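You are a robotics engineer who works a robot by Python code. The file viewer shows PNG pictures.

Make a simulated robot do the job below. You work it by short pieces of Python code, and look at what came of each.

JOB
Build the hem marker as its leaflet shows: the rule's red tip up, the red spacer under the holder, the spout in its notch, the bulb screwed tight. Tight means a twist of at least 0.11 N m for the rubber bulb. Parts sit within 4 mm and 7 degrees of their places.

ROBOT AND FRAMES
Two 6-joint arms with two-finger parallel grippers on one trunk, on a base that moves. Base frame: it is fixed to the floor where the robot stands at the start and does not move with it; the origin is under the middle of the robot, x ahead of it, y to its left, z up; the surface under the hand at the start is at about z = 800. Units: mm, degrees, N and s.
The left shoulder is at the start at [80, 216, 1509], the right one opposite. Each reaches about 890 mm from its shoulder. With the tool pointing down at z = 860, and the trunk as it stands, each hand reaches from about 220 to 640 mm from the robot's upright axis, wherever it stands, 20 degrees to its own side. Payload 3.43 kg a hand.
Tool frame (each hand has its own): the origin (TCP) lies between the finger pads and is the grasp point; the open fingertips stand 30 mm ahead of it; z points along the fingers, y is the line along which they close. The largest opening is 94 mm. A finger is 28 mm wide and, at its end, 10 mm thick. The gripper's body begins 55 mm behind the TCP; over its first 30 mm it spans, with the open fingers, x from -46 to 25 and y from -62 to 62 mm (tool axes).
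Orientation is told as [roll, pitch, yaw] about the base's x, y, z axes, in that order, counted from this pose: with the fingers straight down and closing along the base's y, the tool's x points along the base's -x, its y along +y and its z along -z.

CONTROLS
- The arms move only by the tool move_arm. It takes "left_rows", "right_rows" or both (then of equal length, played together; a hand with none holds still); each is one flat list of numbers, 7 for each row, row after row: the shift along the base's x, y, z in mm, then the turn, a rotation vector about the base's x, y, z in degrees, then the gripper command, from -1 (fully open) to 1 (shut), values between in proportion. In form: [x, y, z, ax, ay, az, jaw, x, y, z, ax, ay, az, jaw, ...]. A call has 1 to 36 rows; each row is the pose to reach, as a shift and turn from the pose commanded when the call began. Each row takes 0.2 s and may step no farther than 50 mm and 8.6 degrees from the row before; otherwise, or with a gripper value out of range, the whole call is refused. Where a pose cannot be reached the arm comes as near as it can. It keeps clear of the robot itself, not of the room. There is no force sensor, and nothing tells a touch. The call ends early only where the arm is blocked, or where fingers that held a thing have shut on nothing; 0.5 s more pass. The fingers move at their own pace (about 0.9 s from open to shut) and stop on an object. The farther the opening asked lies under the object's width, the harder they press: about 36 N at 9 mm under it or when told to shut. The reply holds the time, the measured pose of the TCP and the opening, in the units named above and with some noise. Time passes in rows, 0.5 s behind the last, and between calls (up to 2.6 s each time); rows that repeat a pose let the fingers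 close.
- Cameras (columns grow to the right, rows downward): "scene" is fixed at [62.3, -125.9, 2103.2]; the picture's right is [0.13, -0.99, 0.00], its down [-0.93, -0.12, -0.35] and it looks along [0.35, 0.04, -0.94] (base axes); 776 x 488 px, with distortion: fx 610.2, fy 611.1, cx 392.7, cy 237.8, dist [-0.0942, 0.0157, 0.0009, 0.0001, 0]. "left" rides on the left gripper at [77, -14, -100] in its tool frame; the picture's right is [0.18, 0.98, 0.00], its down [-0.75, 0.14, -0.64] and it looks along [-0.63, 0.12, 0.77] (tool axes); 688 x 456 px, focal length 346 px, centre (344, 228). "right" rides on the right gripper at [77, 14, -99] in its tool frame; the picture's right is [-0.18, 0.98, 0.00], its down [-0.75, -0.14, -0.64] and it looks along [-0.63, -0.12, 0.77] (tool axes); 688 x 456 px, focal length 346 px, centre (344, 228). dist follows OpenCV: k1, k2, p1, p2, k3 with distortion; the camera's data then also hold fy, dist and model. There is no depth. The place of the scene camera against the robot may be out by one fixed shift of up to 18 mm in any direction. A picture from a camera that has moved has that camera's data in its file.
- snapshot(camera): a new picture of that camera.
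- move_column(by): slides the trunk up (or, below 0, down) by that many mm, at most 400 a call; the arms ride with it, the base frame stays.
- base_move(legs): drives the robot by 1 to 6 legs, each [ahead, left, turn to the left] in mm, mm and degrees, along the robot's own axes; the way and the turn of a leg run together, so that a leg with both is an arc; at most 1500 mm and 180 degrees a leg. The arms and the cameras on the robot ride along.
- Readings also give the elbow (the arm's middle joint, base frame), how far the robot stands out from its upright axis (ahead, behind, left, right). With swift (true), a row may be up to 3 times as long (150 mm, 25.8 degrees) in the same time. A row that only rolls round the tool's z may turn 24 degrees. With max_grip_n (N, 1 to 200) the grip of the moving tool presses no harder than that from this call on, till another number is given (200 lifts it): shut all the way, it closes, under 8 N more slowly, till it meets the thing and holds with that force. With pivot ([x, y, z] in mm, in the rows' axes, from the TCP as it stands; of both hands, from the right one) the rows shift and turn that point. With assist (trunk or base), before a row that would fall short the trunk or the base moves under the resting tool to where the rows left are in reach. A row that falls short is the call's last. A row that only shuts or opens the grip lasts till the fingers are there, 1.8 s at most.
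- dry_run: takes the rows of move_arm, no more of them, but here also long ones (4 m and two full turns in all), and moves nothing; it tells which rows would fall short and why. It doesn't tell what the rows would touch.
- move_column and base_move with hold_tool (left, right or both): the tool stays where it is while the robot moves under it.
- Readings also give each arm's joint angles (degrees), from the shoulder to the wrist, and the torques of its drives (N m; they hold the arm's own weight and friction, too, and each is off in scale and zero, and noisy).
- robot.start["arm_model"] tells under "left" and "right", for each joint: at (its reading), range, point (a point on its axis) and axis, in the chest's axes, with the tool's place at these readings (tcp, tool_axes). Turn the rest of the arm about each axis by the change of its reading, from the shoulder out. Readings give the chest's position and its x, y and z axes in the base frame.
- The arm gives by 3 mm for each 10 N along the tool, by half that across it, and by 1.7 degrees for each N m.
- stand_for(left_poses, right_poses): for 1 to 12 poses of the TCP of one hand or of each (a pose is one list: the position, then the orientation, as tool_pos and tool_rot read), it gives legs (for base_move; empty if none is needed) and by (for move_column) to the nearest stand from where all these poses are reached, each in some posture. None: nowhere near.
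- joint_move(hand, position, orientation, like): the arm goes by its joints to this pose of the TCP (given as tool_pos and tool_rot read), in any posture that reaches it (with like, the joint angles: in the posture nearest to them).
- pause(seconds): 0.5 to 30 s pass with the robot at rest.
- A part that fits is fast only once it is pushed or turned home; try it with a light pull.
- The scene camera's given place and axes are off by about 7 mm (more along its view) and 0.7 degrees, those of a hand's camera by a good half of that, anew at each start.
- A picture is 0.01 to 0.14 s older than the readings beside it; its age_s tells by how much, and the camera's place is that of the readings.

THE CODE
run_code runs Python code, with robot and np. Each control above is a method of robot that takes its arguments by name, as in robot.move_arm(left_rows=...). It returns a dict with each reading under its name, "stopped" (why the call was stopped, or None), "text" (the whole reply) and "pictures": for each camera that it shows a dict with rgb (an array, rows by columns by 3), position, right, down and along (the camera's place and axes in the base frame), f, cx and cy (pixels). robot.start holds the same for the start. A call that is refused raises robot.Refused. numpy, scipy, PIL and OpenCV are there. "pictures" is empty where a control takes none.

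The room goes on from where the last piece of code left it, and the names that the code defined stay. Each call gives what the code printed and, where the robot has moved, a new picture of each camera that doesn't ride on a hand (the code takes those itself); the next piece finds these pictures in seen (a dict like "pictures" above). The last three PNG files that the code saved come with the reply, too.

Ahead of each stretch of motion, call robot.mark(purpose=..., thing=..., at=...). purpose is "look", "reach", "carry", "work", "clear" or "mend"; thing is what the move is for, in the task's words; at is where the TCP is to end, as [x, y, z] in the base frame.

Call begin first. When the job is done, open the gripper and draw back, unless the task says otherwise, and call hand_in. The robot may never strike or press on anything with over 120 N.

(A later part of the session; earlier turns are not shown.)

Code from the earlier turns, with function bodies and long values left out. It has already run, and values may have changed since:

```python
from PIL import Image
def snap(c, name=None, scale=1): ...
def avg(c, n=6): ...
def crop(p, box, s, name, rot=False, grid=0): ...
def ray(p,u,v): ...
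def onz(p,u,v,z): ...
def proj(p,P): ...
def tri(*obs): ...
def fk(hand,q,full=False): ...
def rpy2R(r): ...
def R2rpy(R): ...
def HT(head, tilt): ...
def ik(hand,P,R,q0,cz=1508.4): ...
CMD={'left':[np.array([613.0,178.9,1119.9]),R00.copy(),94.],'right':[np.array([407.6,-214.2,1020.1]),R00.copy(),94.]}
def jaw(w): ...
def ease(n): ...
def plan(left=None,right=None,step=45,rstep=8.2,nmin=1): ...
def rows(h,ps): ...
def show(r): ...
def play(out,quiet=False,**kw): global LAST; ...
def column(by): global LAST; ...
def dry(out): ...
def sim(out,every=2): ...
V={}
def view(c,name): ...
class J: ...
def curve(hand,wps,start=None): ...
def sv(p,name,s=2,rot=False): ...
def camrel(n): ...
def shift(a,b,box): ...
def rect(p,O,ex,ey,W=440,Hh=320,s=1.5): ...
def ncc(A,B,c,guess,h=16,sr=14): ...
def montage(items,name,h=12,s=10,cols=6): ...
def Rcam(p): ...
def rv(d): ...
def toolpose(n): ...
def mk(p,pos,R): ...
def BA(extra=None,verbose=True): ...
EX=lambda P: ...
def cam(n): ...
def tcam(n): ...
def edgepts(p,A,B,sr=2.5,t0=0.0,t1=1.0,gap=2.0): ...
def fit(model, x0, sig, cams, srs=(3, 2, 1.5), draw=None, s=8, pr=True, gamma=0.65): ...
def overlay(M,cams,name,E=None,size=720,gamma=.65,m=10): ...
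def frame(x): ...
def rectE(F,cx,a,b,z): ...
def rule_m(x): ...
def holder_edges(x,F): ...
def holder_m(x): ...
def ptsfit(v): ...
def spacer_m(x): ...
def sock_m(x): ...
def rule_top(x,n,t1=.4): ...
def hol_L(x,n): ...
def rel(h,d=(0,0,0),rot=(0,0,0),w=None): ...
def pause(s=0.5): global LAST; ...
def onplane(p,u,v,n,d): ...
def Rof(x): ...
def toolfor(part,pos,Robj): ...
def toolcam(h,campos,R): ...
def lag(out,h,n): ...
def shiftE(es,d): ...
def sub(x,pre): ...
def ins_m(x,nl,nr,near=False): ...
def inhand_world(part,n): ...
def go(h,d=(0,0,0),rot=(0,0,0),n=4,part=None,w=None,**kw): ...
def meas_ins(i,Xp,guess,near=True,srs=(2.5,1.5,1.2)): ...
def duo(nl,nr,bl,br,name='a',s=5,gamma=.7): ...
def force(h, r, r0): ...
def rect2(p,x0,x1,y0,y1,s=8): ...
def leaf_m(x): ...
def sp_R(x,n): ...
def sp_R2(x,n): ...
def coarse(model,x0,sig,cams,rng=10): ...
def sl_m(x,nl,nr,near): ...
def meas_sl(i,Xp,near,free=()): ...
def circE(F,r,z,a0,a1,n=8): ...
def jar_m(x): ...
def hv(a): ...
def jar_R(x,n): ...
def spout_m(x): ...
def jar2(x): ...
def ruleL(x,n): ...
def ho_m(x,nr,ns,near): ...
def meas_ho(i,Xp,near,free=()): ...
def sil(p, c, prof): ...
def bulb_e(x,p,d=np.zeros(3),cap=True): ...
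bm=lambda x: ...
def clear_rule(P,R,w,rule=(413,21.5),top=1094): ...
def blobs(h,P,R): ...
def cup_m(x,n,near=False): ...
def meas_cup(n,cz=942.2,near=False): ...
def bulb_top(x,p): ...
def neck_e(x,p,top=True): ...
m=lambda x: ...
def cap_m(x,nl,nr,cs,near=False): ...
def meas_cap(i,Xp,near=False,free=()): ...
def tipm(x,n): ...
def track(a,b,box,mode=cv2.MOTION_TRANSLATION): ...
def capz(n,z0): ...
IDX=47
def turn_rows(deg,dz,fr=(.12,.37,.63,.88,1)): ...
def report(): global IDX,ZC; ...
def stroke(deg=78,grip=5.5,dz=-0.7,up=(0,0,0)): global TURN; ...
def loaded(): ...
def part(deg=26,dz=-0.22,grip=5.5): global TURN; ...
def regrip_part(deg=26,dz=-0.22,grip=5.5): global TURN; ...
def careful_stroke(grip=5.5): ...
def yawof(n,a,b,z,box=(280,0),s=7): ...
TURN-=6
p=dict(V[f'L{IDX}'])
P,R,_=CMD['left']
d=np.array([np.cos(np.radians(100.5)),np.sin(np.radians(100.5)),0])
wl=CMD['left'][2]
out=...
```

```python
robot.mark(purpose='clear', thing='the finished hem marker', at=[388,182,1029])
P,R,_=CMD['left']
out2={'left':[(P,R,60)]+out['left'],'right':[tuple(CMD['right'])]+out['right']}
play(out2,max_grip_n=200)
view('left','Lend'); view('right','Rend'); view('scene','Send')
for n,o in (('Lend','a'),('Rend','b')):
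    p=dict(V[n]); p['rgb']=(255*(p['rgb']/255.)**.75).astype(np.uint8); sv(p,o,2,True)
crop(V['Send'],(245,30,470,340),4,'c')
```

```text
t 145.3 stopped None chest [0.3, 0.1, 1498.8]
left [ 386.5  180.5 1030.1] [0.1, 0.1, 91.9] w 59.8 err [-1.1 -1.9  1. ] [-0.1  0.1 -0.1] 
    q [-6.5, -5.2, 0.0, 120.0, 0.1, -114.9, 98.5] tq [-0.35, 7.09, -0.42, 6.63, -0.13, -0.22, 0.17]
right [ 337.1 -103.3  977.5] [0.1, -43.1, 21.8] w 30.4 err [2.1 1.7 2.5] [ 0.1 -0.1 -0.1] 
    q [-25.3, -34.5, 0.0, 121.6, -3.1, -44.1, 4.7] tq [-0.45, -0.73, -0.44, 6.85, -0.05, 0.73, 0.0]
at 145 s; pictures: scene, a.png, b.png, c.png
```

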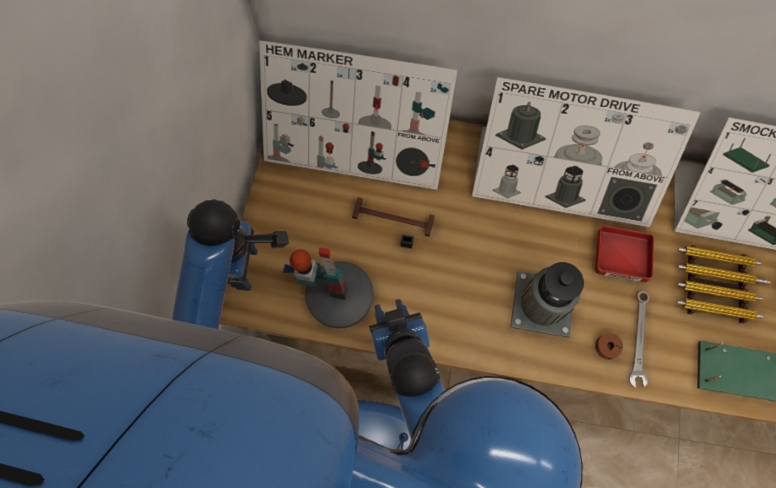

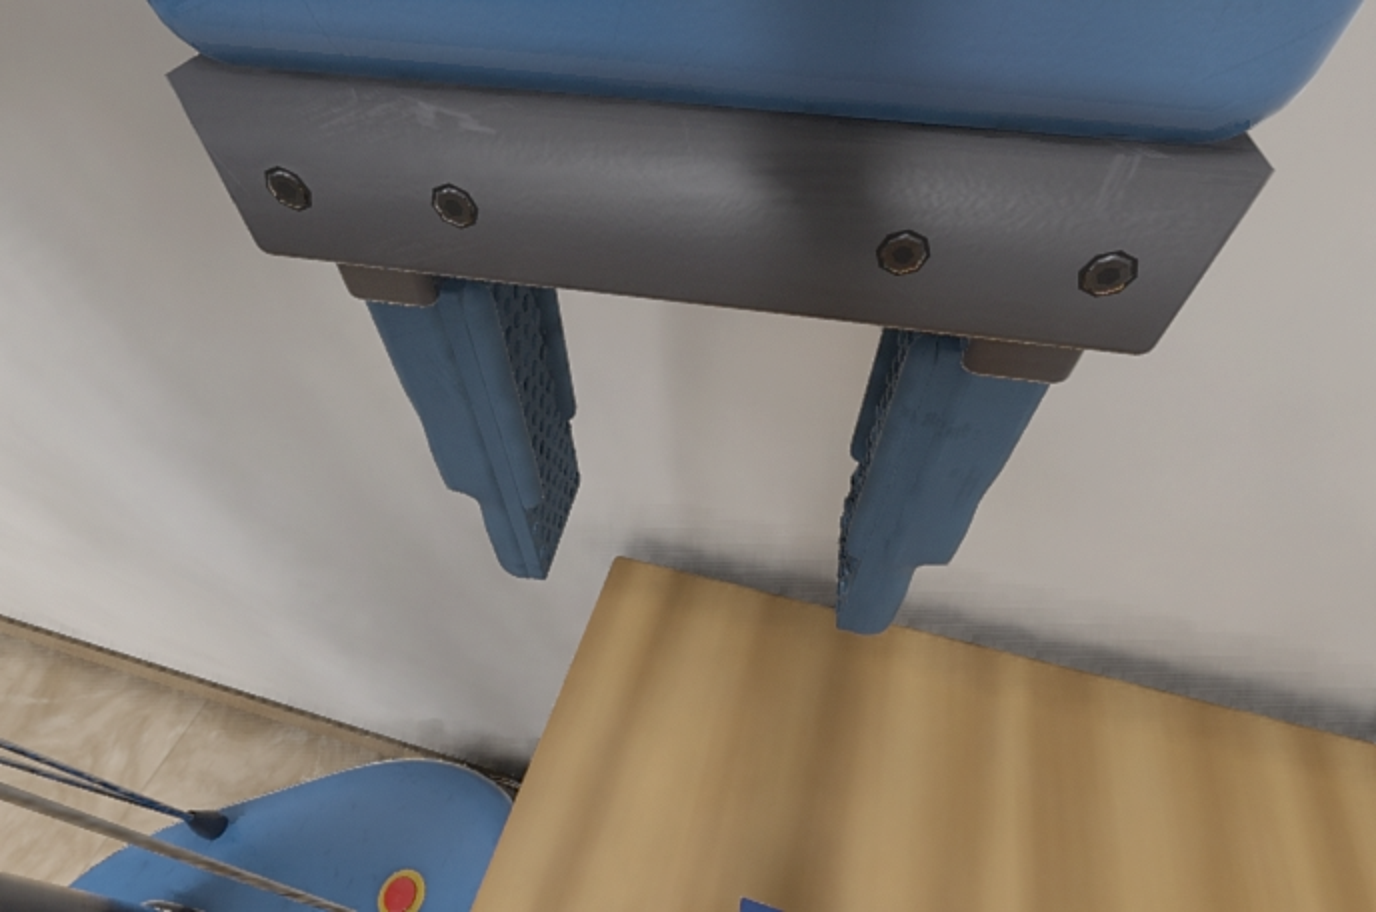

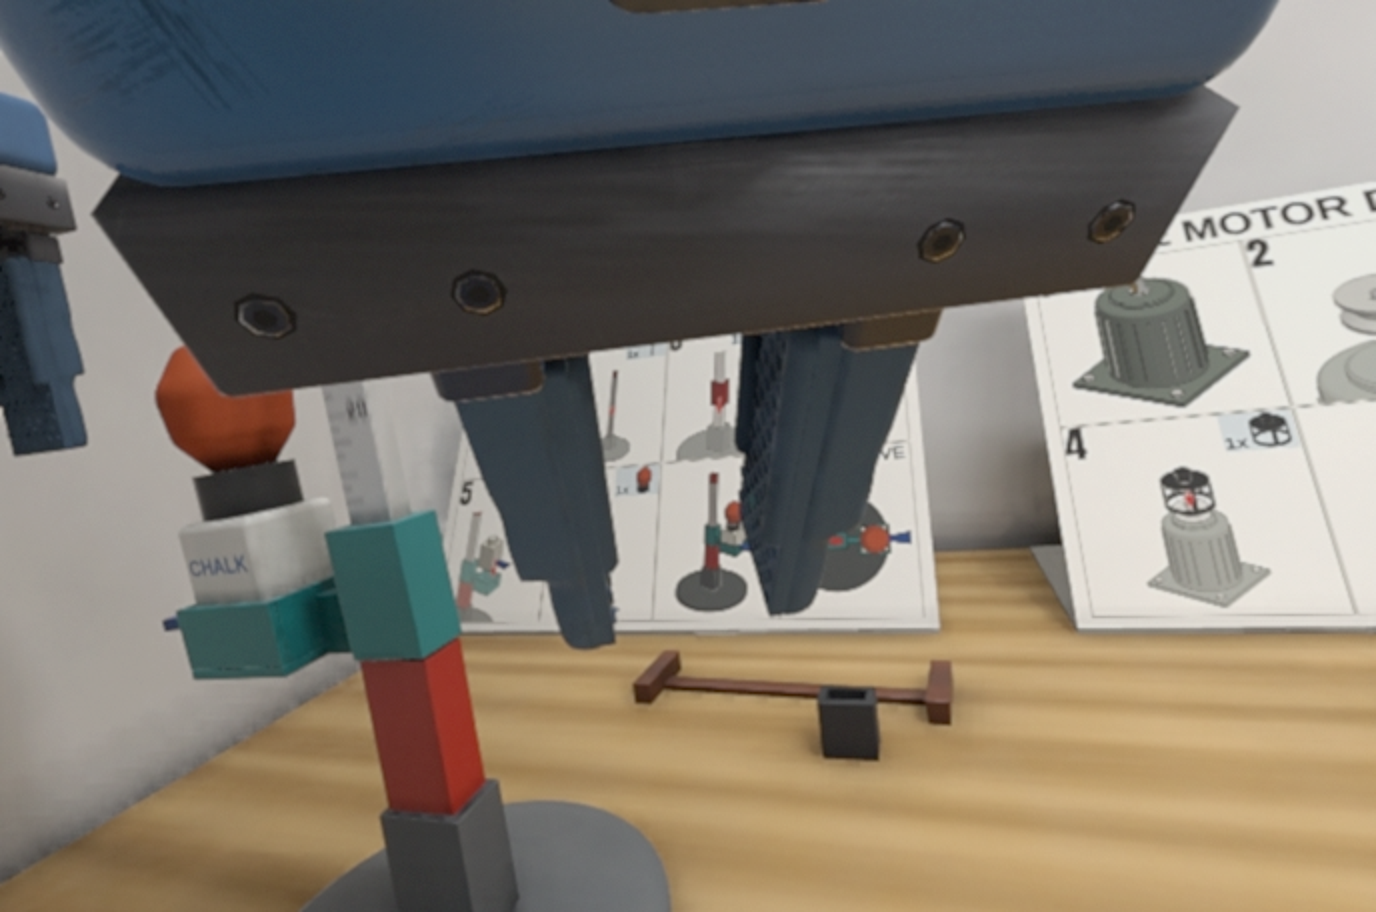

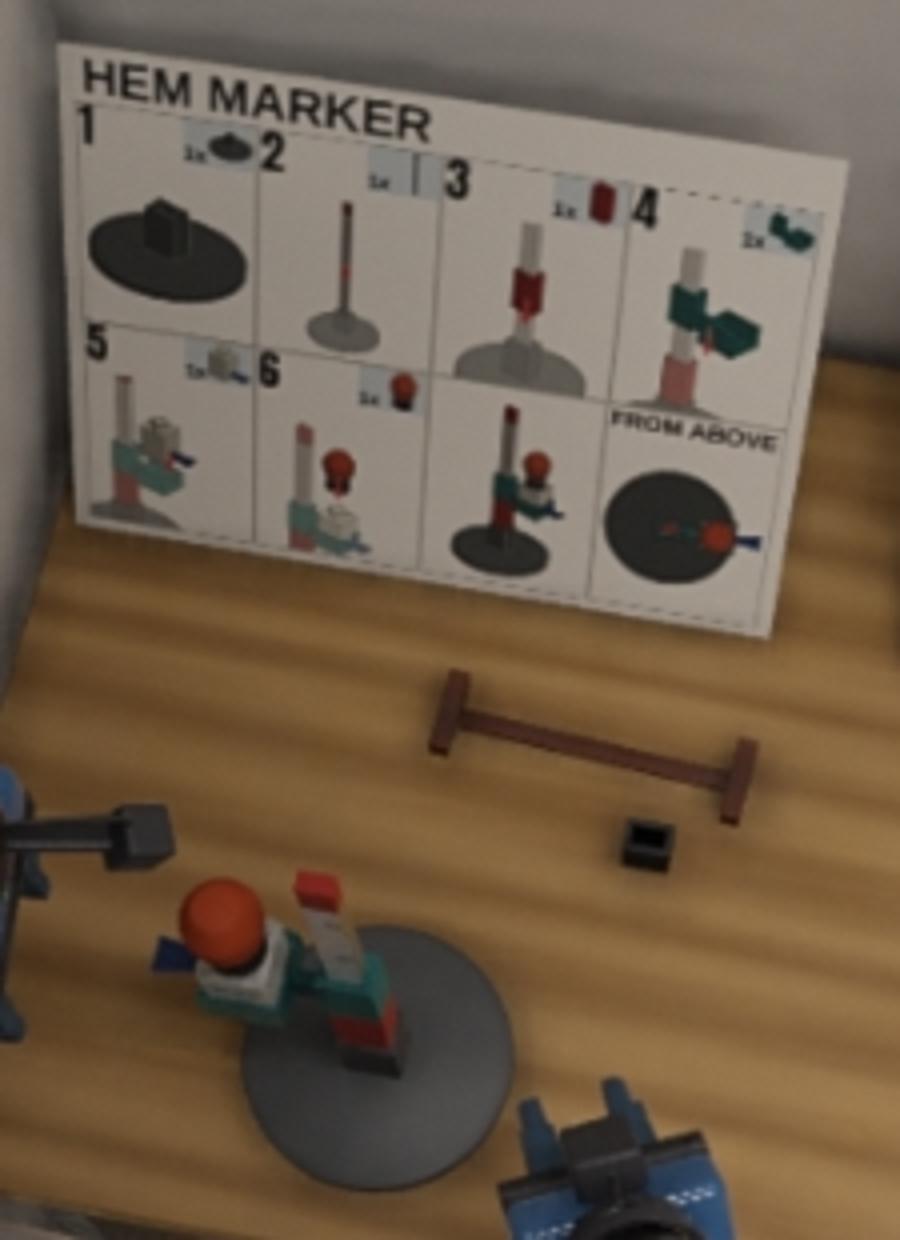

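```python
V['Rend']['rgb']=avg('right',4)['rgb']
def endm(x):
    E=[]
    def box(cx,cy,yaw,a,b,z0,z1,top=True,bot=False):
        R=rv([0,0,yaw]); c=lambda i,j,z:np.array([cx,cy,z])+R@[i*a/2,j*b/2,0]
        for i,j in ((-1,1),(-1,-1),(1,-1)): E.append((c(i,j,z0),c(i,j,z1),.15,.85))
        for z in [z1]*top+[z0]*bot: E.append((c(-1,1,z),c(-1,-1,z),.1,.9)); E.append((c(-1,-1,z),c(1,-1,z),.1,.9))
    box(x['x'],x['y'],x['yb'],24.5,32.3,x['z']-35,x['z'],False)
    box(x['x']+x['sx'],x['y']+x['sy'],x['ys'],18.9,26.9,x['z'],x['z']+55,False,True)
    box(x['x']+x['hx'],x['y']+x['hy'],x['yh'],x['ha'],x['ha']+7.8,x['z']+x['hz'],x['z']+x['hz']+x['hh'],True,True)
    return {'Rend':E}
x0=dict(x=412,y=21.5,z=861,yb=-3.8,ys=-3.8,yh=-3.8,sx=0,sy=0.5,hx=0,hy=1,hz=55,hh=39,ha=20.5)
cs={'Rend':cam('Rend')}
x1=coarse(endm,x0,dict(x=2,y=2,z=2),cs,rng=6)
X=fit(endm,x1,dict(x=2,y=2,z=2,yb=5,ys=5,yh=5,sx=1,sy=1,hx=1,hy=1,hz=3,hh=3,ha=1),cs,srs=(4,2.5,1.5),draw='a')
a=robot.start['pictures']['scene']['rgb']; Image.fromarray(np.vstack([a,V['Send']['rgb']])).resize((1164,1464),Image.BICUBIC).save('b.png')
```

```text
x=413.10±0.54 y=22.08±0.45 z=861.03±0.47 yb=-3.89±0.29 ys=-3.83±0.34 yh=-3.06±0.44 sx=0.16±0.64 sy=0.88±0.54 hx=-0.52±1.15 hy=1.74±0.95 hz=55.89±0.64 hh=39.00±3.00 ha=20.89±0.20 | rms 0.53
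at 145 s; pictures: a.png, b.png
```

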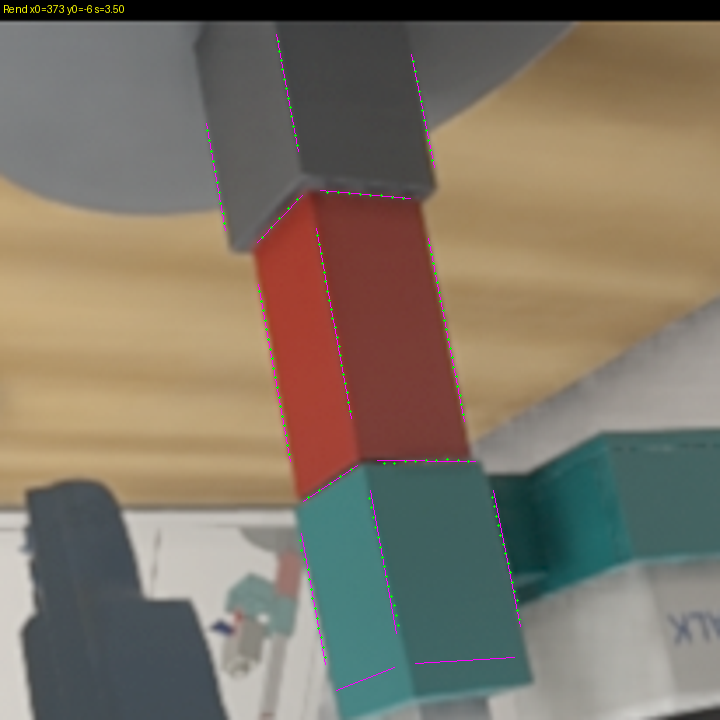

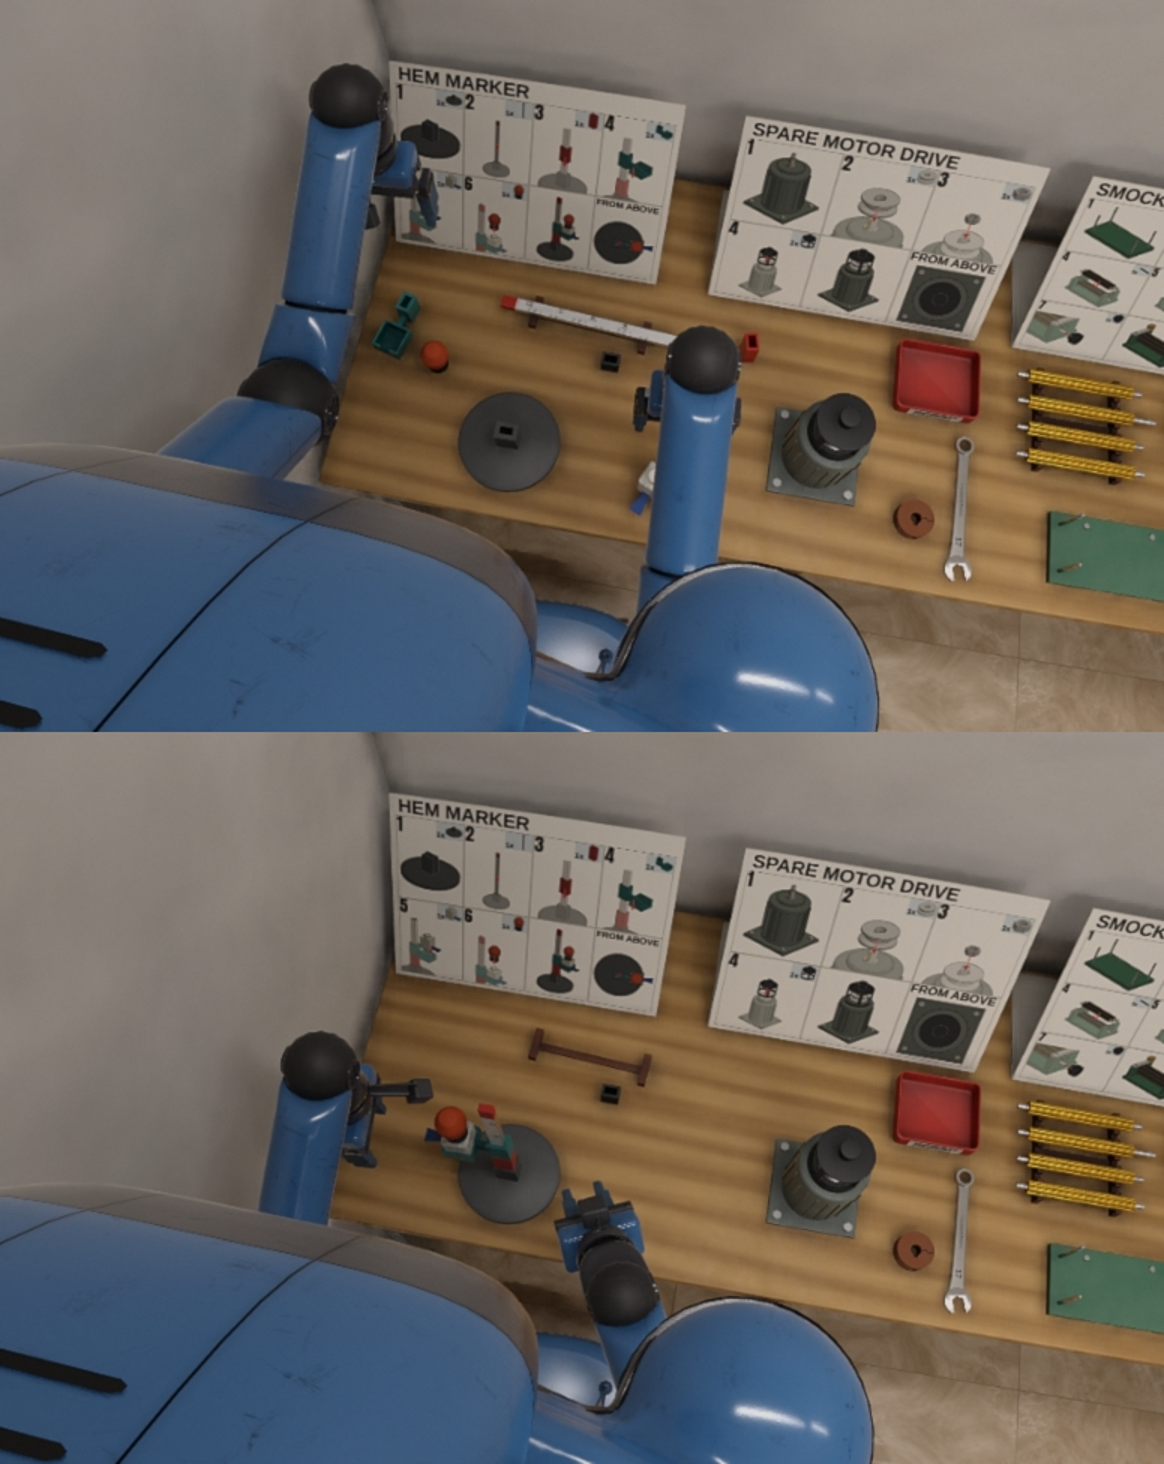

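Request:
hand_in()

```text
Handed in.
```

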